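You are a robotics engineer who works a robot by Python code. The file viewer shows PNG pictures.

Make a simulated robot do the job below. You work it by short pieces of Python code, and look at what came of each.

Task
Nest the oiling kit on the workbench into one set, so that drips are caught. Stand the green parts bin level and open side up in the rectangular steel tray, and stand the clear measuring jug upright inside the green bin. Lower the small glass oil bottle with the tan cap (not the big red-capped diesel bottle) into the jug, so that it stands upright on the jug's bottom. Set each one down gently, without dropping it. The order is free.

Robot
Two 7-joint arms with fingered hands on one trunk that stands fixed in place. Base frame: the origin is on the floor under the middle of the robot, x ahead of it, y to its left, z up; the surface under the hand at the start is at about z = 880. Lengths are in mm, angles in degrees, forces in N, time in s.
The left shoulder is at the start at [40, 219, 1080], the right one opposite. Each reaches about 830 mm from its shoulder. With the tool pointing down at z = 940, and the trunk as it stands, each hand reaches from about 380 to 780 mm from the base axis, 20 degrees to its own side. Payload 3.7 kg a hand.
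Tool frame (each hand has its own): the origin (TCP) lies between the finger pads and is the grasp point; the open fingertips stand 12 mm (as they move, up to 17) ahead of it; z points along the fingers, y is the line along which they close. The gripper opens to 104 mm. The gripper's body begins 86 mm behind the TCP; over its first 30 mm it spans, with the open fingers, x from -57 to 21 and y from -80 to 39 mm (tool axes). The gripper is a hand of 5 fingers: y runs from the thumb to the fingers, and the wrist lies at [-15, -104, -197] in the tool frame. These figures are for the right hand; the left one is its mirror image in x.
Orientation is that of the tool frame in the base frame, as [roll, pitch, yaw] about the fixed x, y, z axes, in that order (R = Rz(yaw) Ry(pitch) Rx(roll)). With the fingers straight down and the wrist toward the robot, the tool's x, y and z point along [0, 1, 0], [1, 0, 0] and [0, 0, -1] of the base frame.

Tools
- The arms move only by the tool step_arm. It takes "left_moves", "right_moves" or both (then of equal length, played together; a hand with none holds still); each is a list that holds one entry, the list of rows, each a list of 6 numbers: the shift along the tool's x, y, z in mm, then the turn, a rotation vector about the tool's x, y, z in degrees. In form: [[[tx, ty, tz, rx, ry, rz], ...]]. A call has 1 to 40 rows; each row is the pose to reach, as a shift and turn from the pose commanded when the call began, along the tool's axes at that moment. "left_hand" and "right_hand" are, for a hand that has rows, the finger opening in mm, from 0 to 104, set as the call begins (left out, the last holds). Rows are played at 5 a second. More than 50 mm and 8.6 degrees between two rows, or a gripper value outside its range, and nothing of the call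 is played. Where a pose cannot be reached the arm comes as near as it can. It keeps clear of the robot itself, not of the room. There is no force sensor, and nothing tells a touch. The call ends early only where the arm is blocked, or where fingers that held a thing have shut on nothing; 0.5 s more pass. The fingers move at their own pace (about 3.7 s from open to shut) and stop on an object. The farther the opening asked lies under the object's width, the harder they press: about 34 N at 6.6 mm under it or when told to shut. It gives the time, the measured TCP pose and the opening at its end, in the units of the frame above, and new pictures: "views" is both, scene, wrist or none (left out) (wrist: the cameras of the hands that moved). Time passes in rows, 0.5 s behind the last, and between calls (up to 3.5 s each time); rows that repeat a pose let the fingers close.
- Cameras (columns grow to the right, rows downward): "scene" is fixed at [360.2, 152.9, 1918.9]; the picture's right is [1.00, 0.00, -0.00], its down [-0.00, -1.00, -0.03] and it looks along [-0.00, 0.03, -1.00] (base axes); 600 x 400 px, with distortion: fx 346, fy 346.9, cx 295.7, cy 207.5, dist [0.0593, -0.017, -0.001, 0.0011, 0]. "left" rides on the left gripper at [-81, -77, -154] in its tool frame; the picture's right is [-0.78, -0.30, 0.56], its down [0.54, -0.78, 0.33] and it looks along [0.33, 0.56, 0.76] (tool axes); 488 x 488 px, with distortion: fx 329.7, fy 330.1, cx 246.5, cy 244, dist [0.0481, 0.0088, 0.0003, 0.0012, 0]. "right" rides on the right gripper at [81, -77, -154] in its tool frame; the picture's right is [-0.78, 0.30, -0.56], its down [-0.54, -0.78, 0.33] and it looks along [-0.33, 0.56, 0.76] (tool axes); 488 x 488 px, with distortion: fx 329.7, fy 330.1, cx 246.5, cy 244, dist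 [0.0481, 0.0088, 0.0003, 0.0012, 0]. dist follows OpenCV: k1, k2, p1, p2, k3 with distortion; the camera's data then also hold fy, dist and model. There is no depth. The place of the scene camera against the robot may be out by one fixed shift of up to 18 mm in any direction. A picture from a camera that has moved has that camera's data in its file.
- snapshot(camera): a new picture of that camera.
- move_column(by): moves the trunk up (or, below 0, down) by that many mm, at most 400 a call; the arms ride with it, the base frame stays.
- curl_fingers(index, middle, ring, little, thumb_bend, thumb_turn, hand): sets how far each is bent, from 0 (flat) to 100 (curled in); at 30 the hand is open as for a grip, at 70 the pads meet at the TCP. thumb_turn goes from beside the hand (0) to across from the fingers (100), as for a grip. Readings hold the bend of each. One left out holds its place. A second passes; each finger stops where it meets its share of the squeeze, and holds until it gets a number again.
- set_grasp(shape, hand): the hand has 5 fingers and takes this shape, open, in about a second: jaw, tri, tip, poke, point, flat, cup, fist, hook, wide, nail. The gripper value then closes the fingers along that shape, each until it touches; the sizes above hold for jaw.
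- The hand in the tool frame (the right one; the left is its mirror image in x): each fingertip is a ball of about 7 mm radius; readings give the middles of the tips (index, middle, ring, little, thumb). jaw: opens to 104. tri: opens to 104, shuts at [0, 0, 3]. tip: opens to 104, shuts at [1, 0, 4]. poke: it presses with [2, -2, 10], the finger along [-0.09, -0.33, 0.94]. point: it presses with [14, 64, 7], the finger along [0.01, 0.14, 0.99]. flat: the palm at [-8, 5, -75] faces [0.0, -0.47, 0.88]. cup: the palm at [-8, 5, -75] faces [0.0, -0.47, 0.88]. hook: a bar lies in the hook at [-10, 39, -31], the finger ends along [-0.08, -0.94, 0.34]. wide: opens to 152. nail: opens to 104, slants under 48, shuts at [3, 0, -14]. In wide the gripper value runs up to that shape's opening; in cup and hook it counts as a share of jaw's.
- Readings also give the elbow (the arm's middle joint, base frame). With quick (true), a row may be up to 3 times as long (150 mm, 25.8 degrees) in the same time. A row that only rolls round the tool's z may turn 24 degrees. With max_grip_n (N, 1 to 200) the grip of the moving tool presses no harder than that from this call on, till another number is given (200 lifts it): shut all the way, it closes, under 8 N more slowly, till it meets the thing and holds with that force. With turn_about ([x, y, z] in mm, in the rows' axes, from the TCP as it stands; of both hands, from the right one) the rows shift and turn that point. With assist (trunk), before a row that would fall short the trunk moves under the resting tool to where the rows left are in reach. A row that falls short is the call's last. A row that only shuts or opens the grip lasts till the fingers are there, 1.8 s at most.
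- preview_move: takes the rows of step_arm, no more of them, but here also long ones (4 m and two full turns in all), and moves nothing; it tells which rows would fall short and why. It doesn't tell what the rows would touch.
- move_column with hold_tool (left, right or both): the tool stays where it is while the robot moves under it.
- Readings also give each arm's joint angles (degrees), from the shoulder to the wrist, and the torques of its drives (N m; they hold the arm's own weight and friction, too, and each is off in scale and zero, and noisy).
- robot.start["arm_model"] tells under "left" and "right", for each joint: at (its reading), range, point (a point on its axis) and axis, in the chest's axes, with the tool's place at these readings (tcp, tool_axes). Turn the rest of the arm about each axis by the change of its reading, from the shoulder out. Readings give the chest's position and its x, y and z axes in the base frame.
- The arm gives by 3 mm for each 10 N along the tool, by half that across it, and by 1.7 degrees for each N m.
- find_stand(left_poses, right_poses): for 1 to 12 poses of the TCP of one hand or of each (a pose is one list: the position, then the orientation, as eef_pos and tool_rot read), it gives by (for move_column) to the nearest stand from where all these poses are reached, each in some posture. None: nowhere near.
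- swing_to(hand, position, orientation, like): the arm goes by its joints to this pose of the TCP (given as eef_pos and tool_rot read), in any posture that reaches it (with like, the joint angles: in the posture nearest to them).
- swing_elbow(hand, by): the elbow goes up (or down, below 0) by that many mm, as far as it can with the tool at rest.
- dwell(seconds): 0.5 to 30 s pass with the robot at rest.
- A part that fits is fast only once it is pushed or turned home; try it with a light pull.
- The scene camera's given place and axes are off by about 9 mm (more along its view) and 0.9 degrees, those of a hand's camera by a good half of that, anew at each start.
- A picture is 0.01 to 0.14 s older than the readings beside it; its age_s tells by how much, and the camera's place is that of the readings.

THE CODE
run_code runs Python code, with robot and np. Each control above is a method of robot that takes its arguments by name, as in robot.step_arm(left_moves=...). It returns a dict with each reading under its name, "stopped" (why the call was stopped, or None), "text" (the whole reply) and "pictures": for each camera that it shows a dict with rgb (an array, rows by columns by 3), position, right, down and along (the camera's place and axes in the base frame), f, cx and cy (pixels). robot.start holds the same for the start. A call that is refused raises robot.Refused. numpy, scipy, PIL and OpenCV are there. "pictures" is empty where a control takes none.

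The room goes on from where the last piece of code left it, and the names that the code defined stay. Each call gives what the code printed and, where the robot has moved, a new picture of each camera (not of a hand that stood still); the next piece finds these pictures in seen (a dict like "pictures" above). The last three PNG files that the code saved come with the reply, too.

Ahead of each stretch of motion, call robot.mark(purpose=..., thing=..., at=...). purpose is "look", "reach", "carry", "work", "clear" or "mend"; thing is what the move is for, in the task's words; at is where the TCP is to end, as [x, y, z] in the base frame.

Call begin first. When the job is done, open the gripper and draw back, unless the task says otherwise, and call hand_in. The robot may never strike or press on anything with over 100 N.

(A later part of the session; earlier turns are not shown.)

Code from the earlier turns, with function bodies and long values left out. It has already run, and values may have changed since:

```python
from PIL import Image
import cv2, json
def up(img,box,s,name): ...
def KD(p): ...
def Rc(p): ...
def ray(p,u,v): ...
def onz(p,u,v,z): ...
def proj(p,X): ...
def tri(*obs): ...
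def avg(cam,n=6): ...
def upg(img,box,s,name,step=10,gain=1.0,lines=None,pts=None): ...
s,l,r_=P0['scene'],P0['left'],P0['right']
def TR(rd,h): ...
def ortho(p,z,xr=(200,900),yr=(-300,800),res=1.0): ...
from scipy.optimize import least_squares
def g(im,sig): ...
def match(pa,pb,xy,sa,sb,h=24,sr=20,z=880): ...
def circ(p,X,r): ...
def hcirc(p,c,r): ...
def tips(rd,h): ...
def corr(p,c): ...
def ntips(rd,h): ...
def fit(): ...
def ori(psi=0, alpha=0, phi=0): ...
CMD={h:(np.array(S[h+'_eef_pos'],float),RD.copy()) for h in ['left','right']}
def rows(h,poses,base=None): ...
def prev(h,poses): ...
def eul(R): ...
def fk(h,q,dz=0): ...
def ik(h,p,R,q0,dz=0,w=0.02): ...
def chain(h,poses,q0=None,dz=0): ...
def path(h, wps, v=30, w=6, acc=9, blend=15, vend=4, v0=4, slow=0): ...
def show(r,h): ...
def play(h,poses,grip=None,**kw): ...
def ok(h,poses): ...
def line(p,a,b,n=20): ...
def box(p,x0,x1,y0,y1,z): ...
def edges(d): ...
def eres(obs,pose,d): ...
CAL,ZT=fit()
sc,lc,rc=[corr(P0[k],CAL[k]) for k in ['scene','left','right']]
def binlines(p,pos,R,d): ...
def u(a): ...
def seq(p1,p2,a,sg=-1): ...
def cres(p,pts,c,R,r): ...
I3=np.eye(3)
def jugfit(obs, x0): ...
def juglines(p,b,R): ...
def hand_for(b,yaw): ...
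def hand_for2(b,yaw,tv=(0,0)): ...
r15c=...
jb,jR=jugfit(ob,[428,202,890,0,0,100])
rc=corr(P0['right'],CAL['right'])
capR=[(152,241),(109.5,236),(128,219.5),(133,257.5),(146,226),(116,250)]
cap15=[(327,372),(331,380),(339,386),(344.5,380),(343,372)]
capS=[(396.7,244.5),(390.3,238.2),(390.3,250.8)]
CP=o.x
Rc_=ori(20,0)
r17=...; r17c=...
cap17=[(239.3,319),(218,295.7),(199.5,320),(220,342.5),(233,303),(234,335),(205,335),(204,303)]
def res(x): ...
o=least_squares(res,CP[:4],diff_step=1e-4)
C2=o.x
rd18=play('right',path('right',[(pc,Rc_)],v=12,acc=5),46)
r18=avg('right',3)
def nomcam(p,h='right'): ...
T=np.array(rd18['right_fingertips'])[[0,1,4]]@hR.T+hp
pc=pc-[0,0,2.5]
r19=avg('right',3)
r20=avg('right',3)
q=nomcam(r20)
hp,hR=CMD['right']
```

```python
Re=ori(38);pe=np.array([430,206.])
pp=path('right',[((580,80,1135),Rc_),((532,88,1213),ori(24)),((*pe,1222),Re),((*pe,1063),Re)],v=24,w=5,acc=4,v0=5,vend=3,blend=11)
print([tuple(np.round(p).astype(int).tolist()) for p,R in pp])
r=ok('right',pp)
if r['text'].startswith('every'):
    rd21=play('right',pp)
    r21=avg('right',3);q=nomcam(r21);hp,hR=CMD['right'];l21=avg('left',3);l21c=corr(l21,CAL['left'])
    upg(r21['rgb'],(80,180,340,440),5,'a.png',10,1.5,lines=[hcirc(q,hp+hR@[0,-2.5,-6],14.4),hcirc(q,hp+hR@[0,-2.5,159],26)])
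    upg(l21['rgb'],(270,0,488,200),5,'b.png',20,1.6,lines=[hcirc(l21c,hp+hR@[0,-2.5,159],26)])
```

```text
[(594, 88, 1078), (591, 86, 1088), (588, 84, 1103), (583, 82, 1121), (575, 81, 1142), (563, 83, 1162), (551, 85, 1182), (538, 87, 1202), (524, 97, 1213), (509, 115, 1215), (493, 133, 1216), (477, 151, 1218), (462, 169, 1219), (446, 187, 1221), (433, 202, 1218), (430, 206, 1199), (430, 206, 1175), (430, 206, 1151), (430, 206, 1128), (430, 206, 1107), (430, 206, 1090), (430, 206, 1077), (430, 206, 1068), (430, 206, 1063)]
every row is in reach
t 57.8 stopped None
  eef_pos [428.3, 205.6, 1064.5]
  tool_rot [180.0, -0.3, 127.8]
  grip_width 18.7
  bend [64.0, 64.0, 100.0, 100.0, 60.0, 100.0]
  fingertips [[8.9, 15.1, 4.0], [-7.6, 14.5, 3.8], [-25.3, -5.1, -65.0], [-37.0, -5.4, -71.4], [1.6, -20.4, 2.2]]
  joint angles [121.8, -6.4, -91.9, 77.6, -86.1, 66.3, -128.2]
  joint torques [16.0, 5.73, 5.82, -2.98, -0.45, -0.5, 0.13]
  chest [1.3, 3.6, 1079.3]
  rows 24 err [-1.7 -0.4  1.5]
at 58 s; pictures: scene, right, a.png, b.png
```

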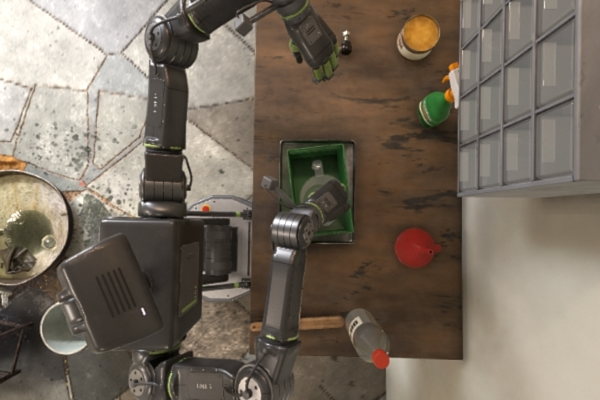

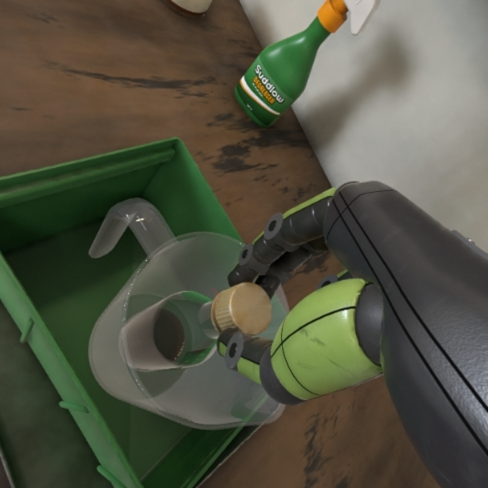

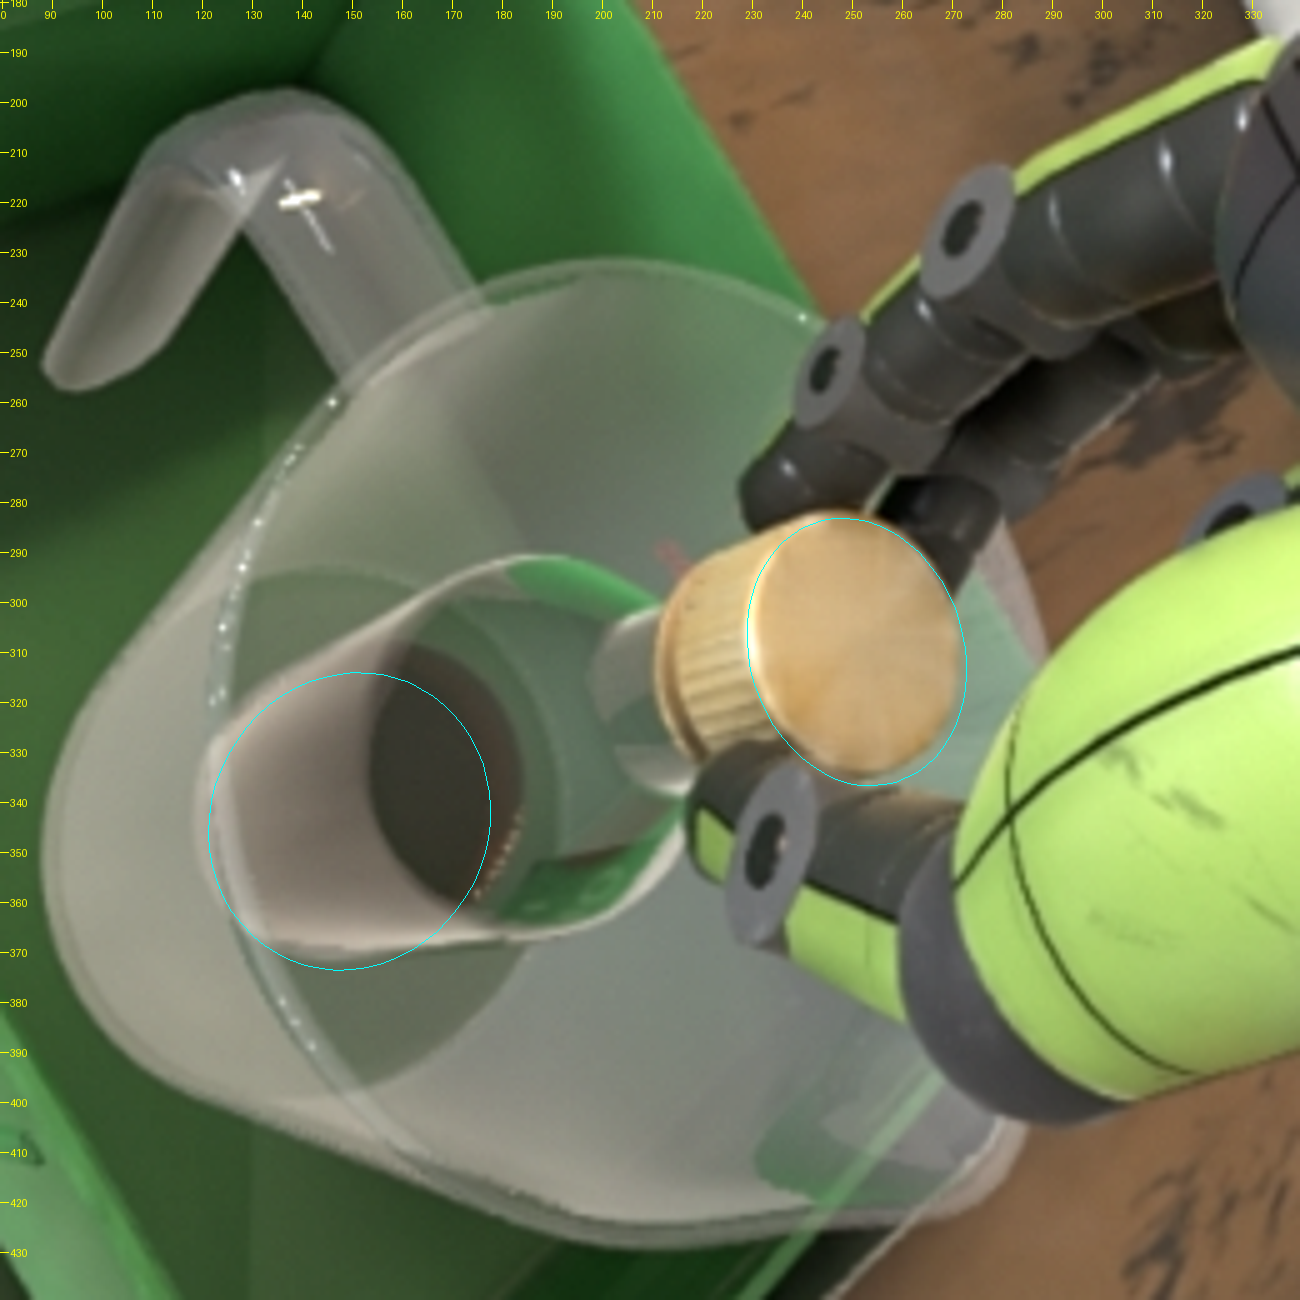

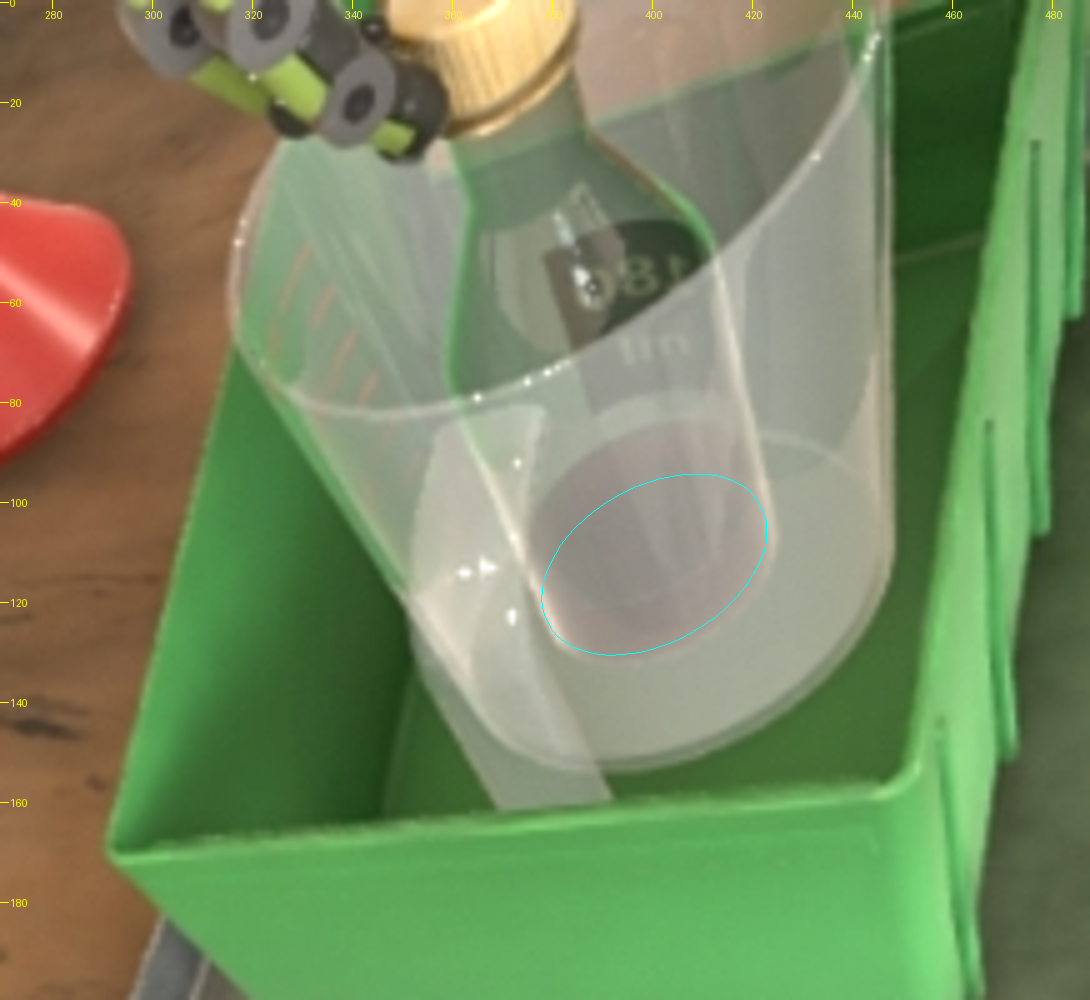

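```python
rd22=play('right',[(np.array([*pe,z]),Re) for z in (1060,1056.5,1053.5,1051.3,1049.5)])
r22=avg('right',3);l22=avg('left',3)
def flow(a,b,uv,h=10,sr=16):
    u_,v_=uv;A=a['rgb'].astype(np.float32);B=cv2.copyMakeBorder(b['rgb'],sr,sr,sr,sr,cv2.BORDER_REPLICATE).astype(np.float32)
    T=cv2.resize(A[v_-h:v_+h,u_-h:u_+h],None,fx=5,fy=5,interpolation=cv2.INTER_CUBIC);I=cv2.resize(B[v_-h:v_+h+2*sr,u_-h:u_+h+2*sr],None,fx=5,fy=5,interpolation=cv2.INTER_CUBIC)
    c=cv2.matchTemplate(I,T,cv2.TM_CCOEFF_NORMED);j,i=np.unravel_index(c.argmax(),c.shape);return np.array([i/5-sr,j/5-sr]),round(float(c.max()),2)
X=onz(l21c,370,16,1058);print('cap moved px',flow(l21,l22,(370,16)),'for 13.5 mm:',proj(l21c,X-[0,0,13.5])-proj(l21c,X),'bg',flow(l21,l22,(450,156)))
print('cap in hand',flow(r21,r22,(240,308),22,6),'body in hand',flow(r21,r22,(160,335),20,6))
upg(l22['rgb'],(270,0,488,200),5,'b.png',20,1.6)
```

```text
t 59.2 stopped None
  eef_pos [430.1, 205.4, 1053.7]
  tool_rot [179.9, -0.3, 127.8]
  grip_width 18.8
  bend [64.0, 64.0, 100.0, 100.0, 60.0, 100.0]
  fingertips [[8.9, 15.1, 4.0], [-7.6, 14.5, 3.8], [-25.3, -5.1, -65.0], [-37.0, -5.4, -71.4], [1.6, -20.4, 2.2]]
  joint angles [121.0, -6.3, -92.8, 78.5, -87.2, 65.3, -127.2]
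  joint torques [13.34, 4.88, 4.1, -1.65, -0.23, -0.27, 0.16]
  chest [1.1, 3.4, 1079.3]
  rows 5 err [ 0.1 -0.6  4.2]
cap moved px (array([1.4, 9.6]), 0.96) for 13.5 mm: [[ 3.84436748 12.55193092]] bg (array([-0.2,  0.2]), 1.0)
cap in hand (array([ 0.4, -0.2]), 0.98) body in hand (array([1.4, 0.4]), 1.0)
at 59 s; pictures: scene, right, b.png
```

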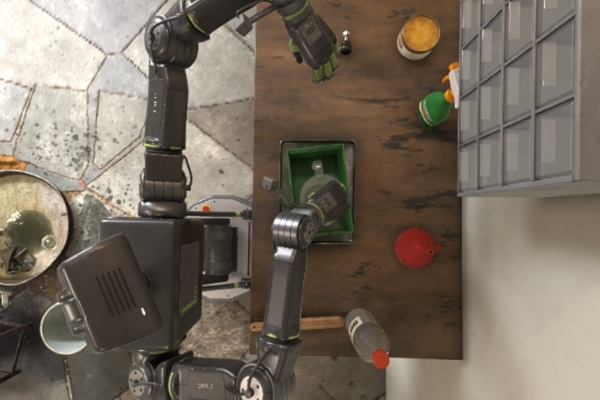

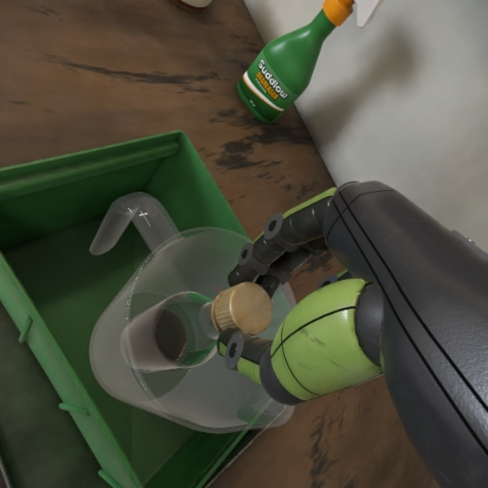

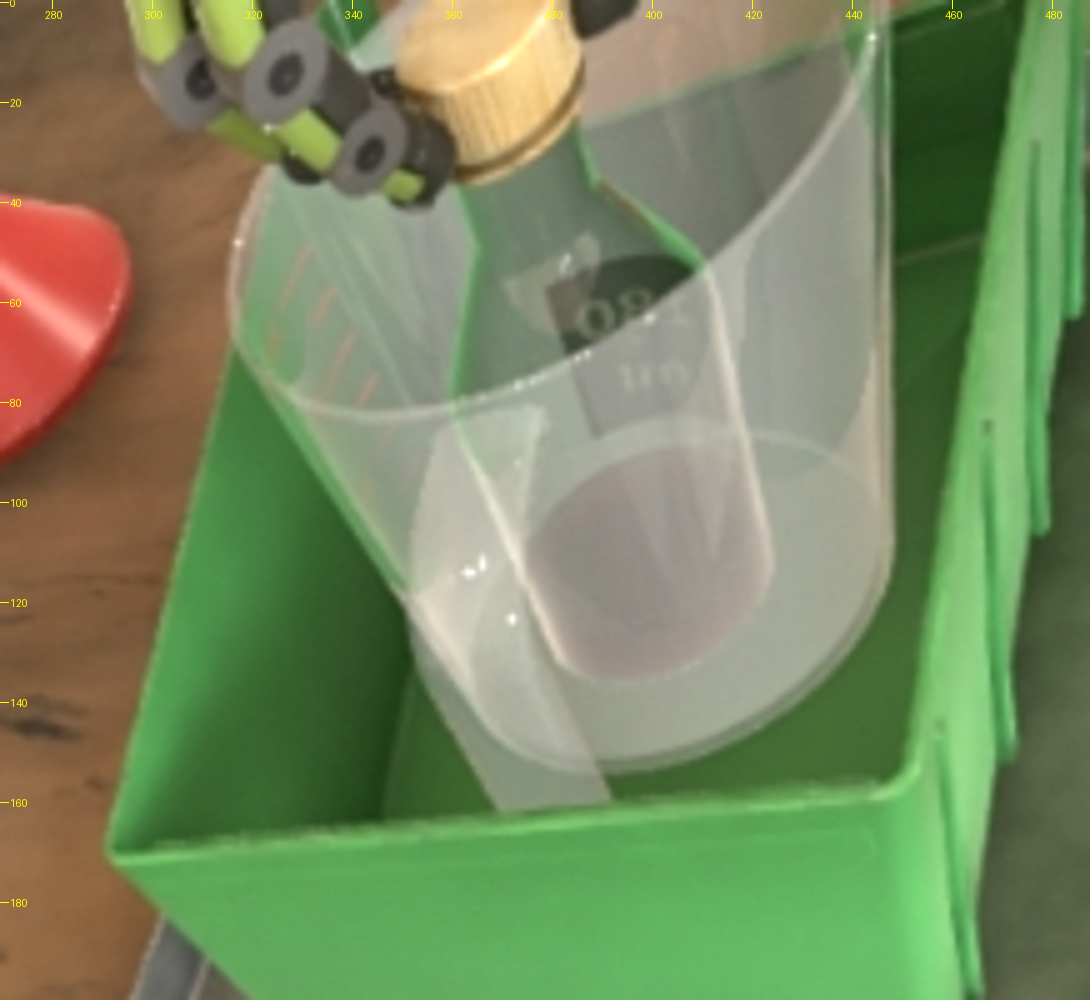

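```python
end=(430,20,1160)
wps=[((*pe,1130),Re),(end,ori(15))]
r=ok('right',wps)
if r['text'].startswith('every'):
    robot.mark(purpose='clear',thing='small glass oil bottle',at=list(end))
    r=play('right',[(np.array([*pe,z]),Re) for z in (1050.5,1051.2,1051.8)],50)
    assert r['right_grip_width']>38
    rd23=play('right',path('right',wps,v=30,w=6,acc=7,blend=14),104)
    s23=avg('scene',4);l23=avg('left',3);l23c=corr(l23,CAL['left'])
    b=np.array([428.5,204.5,894.])
    upg(l23['rgb'],(270,0,488,280),4,'b.png',20,1.6,lines=[hcirc(l23c,b,26),hcirc(l23c,b+[0,0,165.5],14.4)])
    upg(s23['rgb'],(265,125,385,255),9,'c.png',10,1.7,lines=[hcirc(sc,b,26),hcirc(sc,b+[0,0,165.5],14.4)]+juglines(sc,jb,np.eye(3))[:2])
    Image.fromarray(np.hstack([np.array(Image.fromarray(np.clip(q['rgb'][:,230:480]*1.5,0,255).astype(np.uint8)).resize((750,1200),Image.BICUBIC)) for q in (s,s23)])).save('d.png')
```

```text
every row is in reach
t 61.1 stopped None
  eef_pos [428.9, 205.4, 1053.5]
  tool_rot [180.0, -0.3, 127.8]
  grip_width 50.7
  bend [51.0, 50.0, 95.0, 96.0, 50.0, 100.0]
  fingertips [[9.2, 32.0, 4.2], [-8.6, 33.0, 3.9], [-25.3, -8.0, -55.6], [-37.5, -7.1, -62.1], [-0.4, -33.5, 2.9]]
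  joint angles [121.0, -6.4, -92.8, 78.7, -87.2, 65.4, -127.0]
  joint torques [15.29, 5.01, 5.02, -2.56, -0.38, -0.36, 0.14]
  chest [1.2, 3.4, 1079.3]
  rows 3 err [-1.1 -0.6  1.7]
t 64.3 stopped None
  eef_pos [427.0, 19.6, 1161.0]
  tool_rot [180.0, -0.2, 105.0]
  grip_width 98.4
  bend [31.0, 30.0, 95.0, 96.0, 33.0, 97.0]
  fingertips [[9.4, 57.4, 3.5], [-8.8, 59.0, 2.7], [-25.4, -6.7, -55.2], [-37.5, -7.1, -62.1], [-0.3, -60.3, 2.0]]
  joint angles [133.0, 19.0, -88.6, 93.9, -80.9, 84.3, -116.8]
  joint torques [12.75, 2.41, 4.44, -3.06, -0.48, -0.21, 0.07]
  chest [1.4, 2.6, 1079.6]
  rows 13 err [-3.  -0.4  1. ]
at 64 s; pictures: scene, right, b.png, c.png, d.png
```

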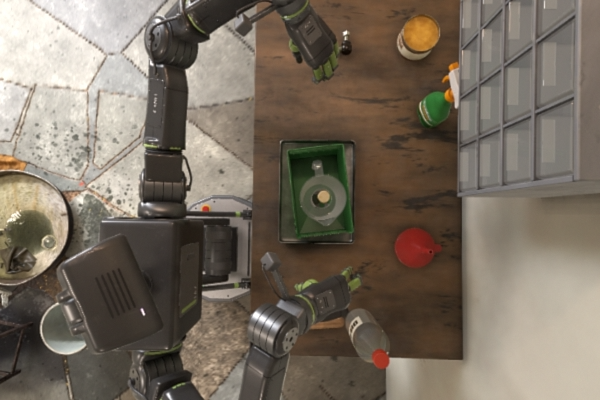

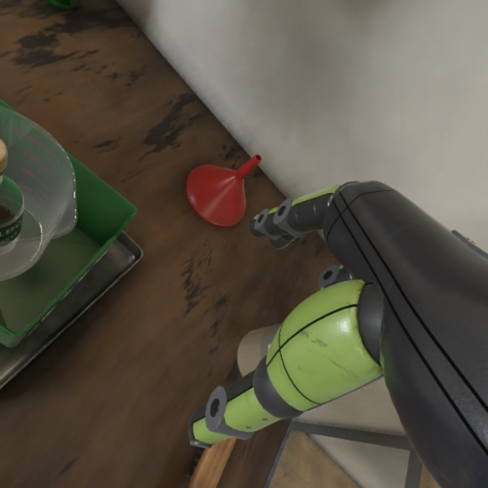

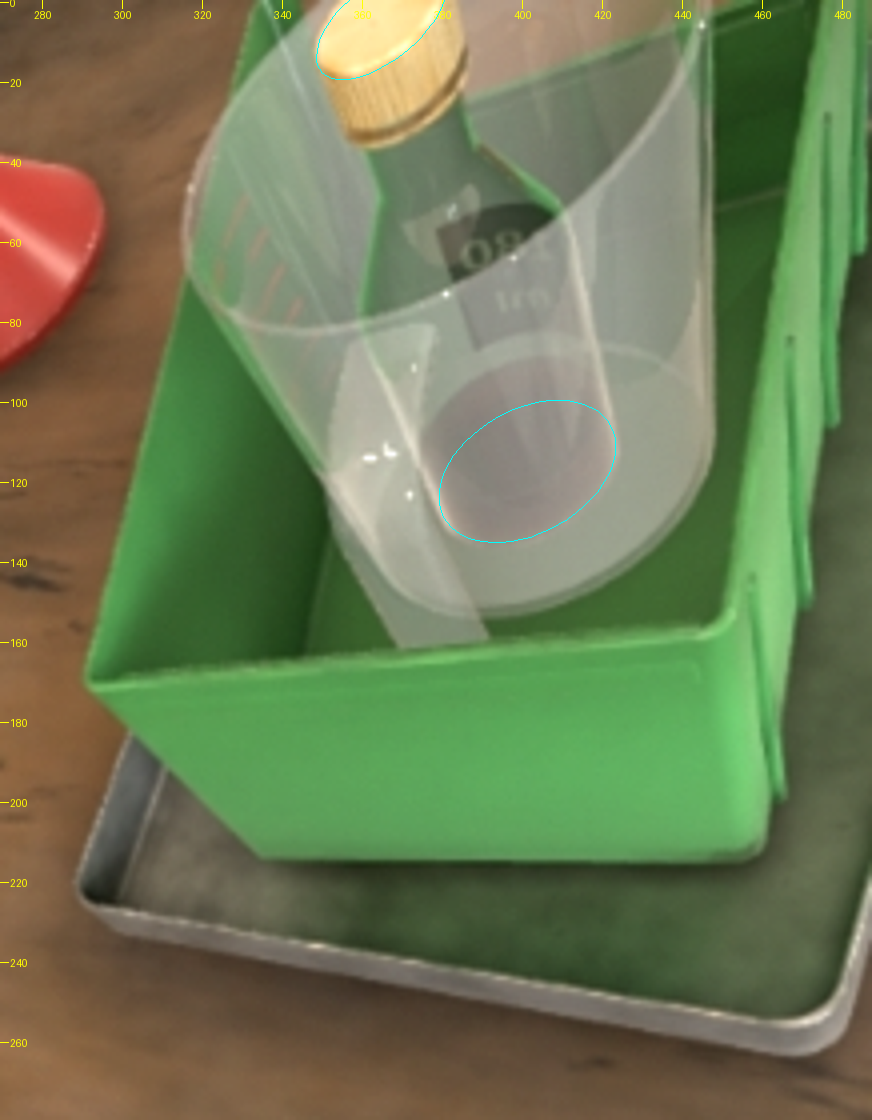

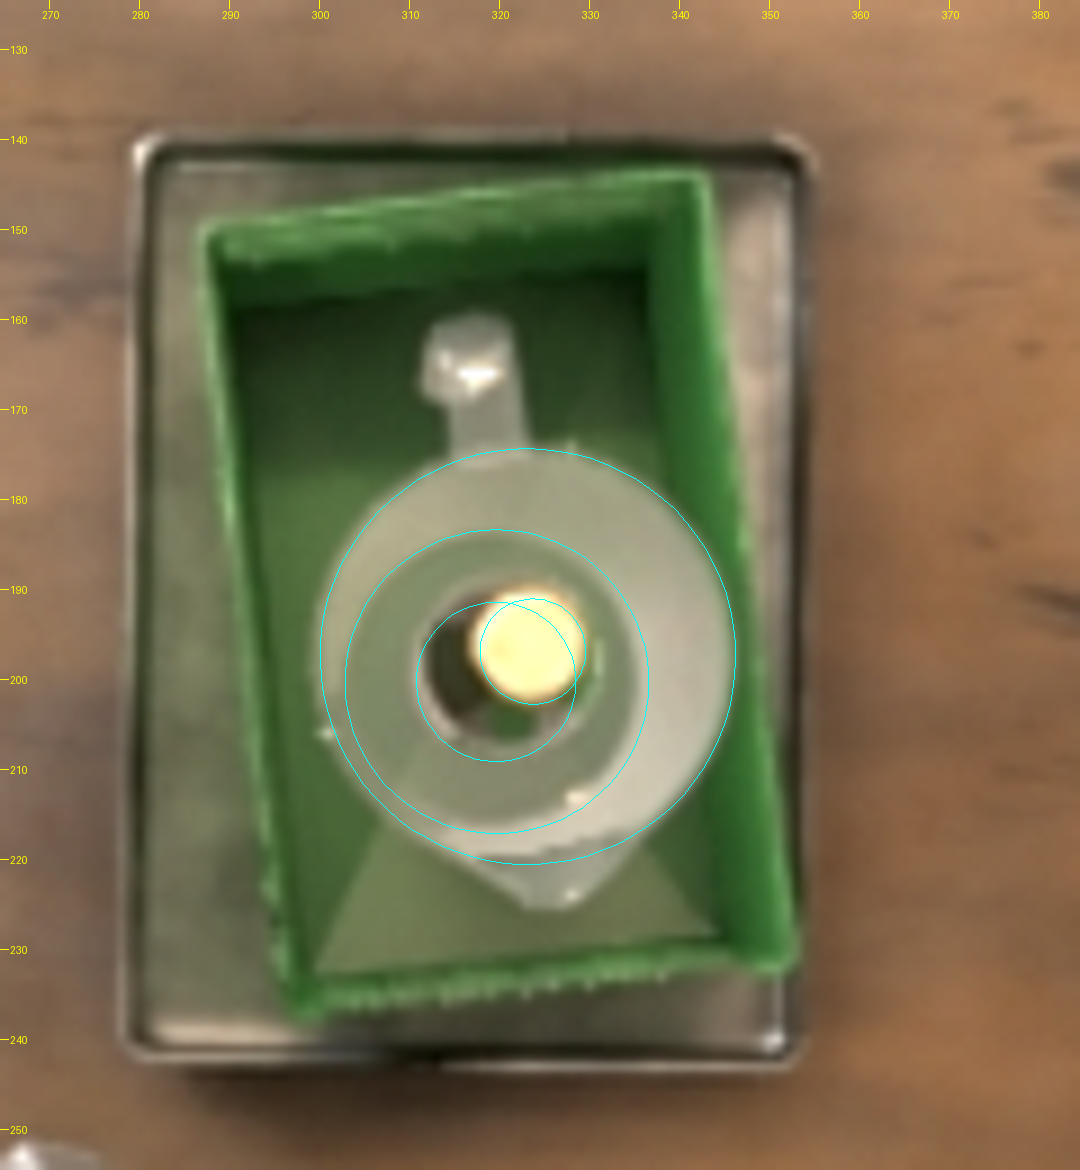

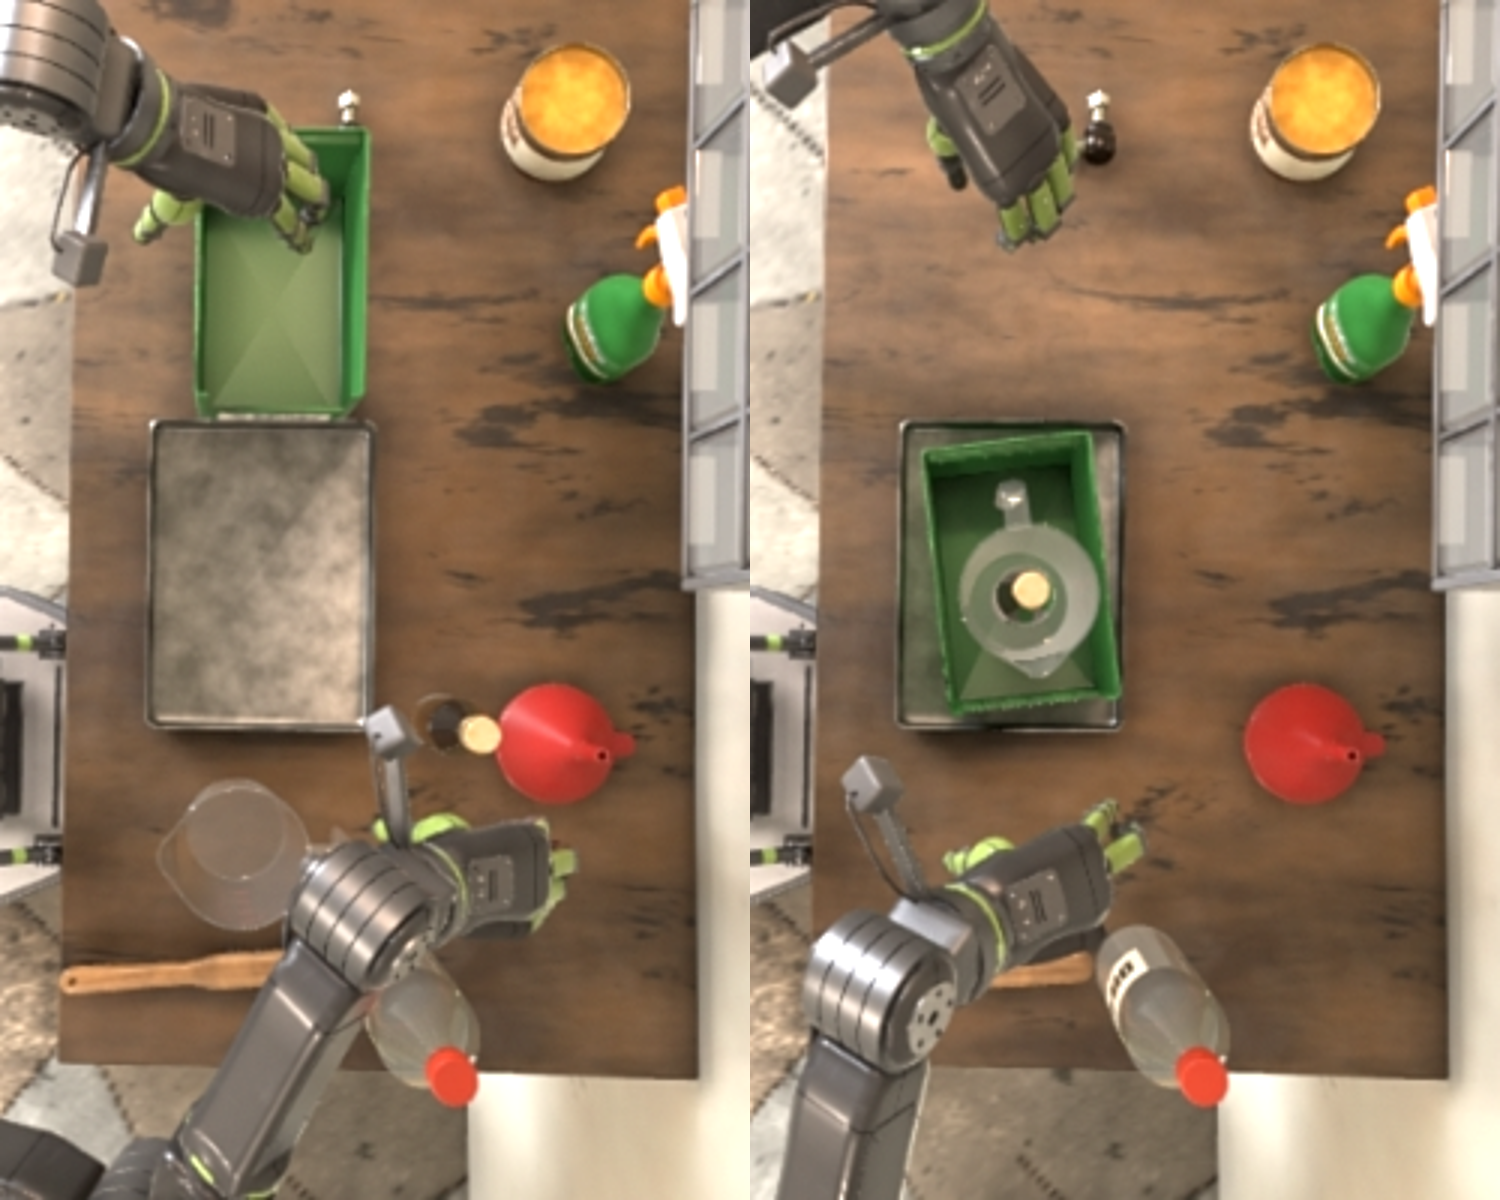

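Request:
hand_in()

```text
Handed in.
```

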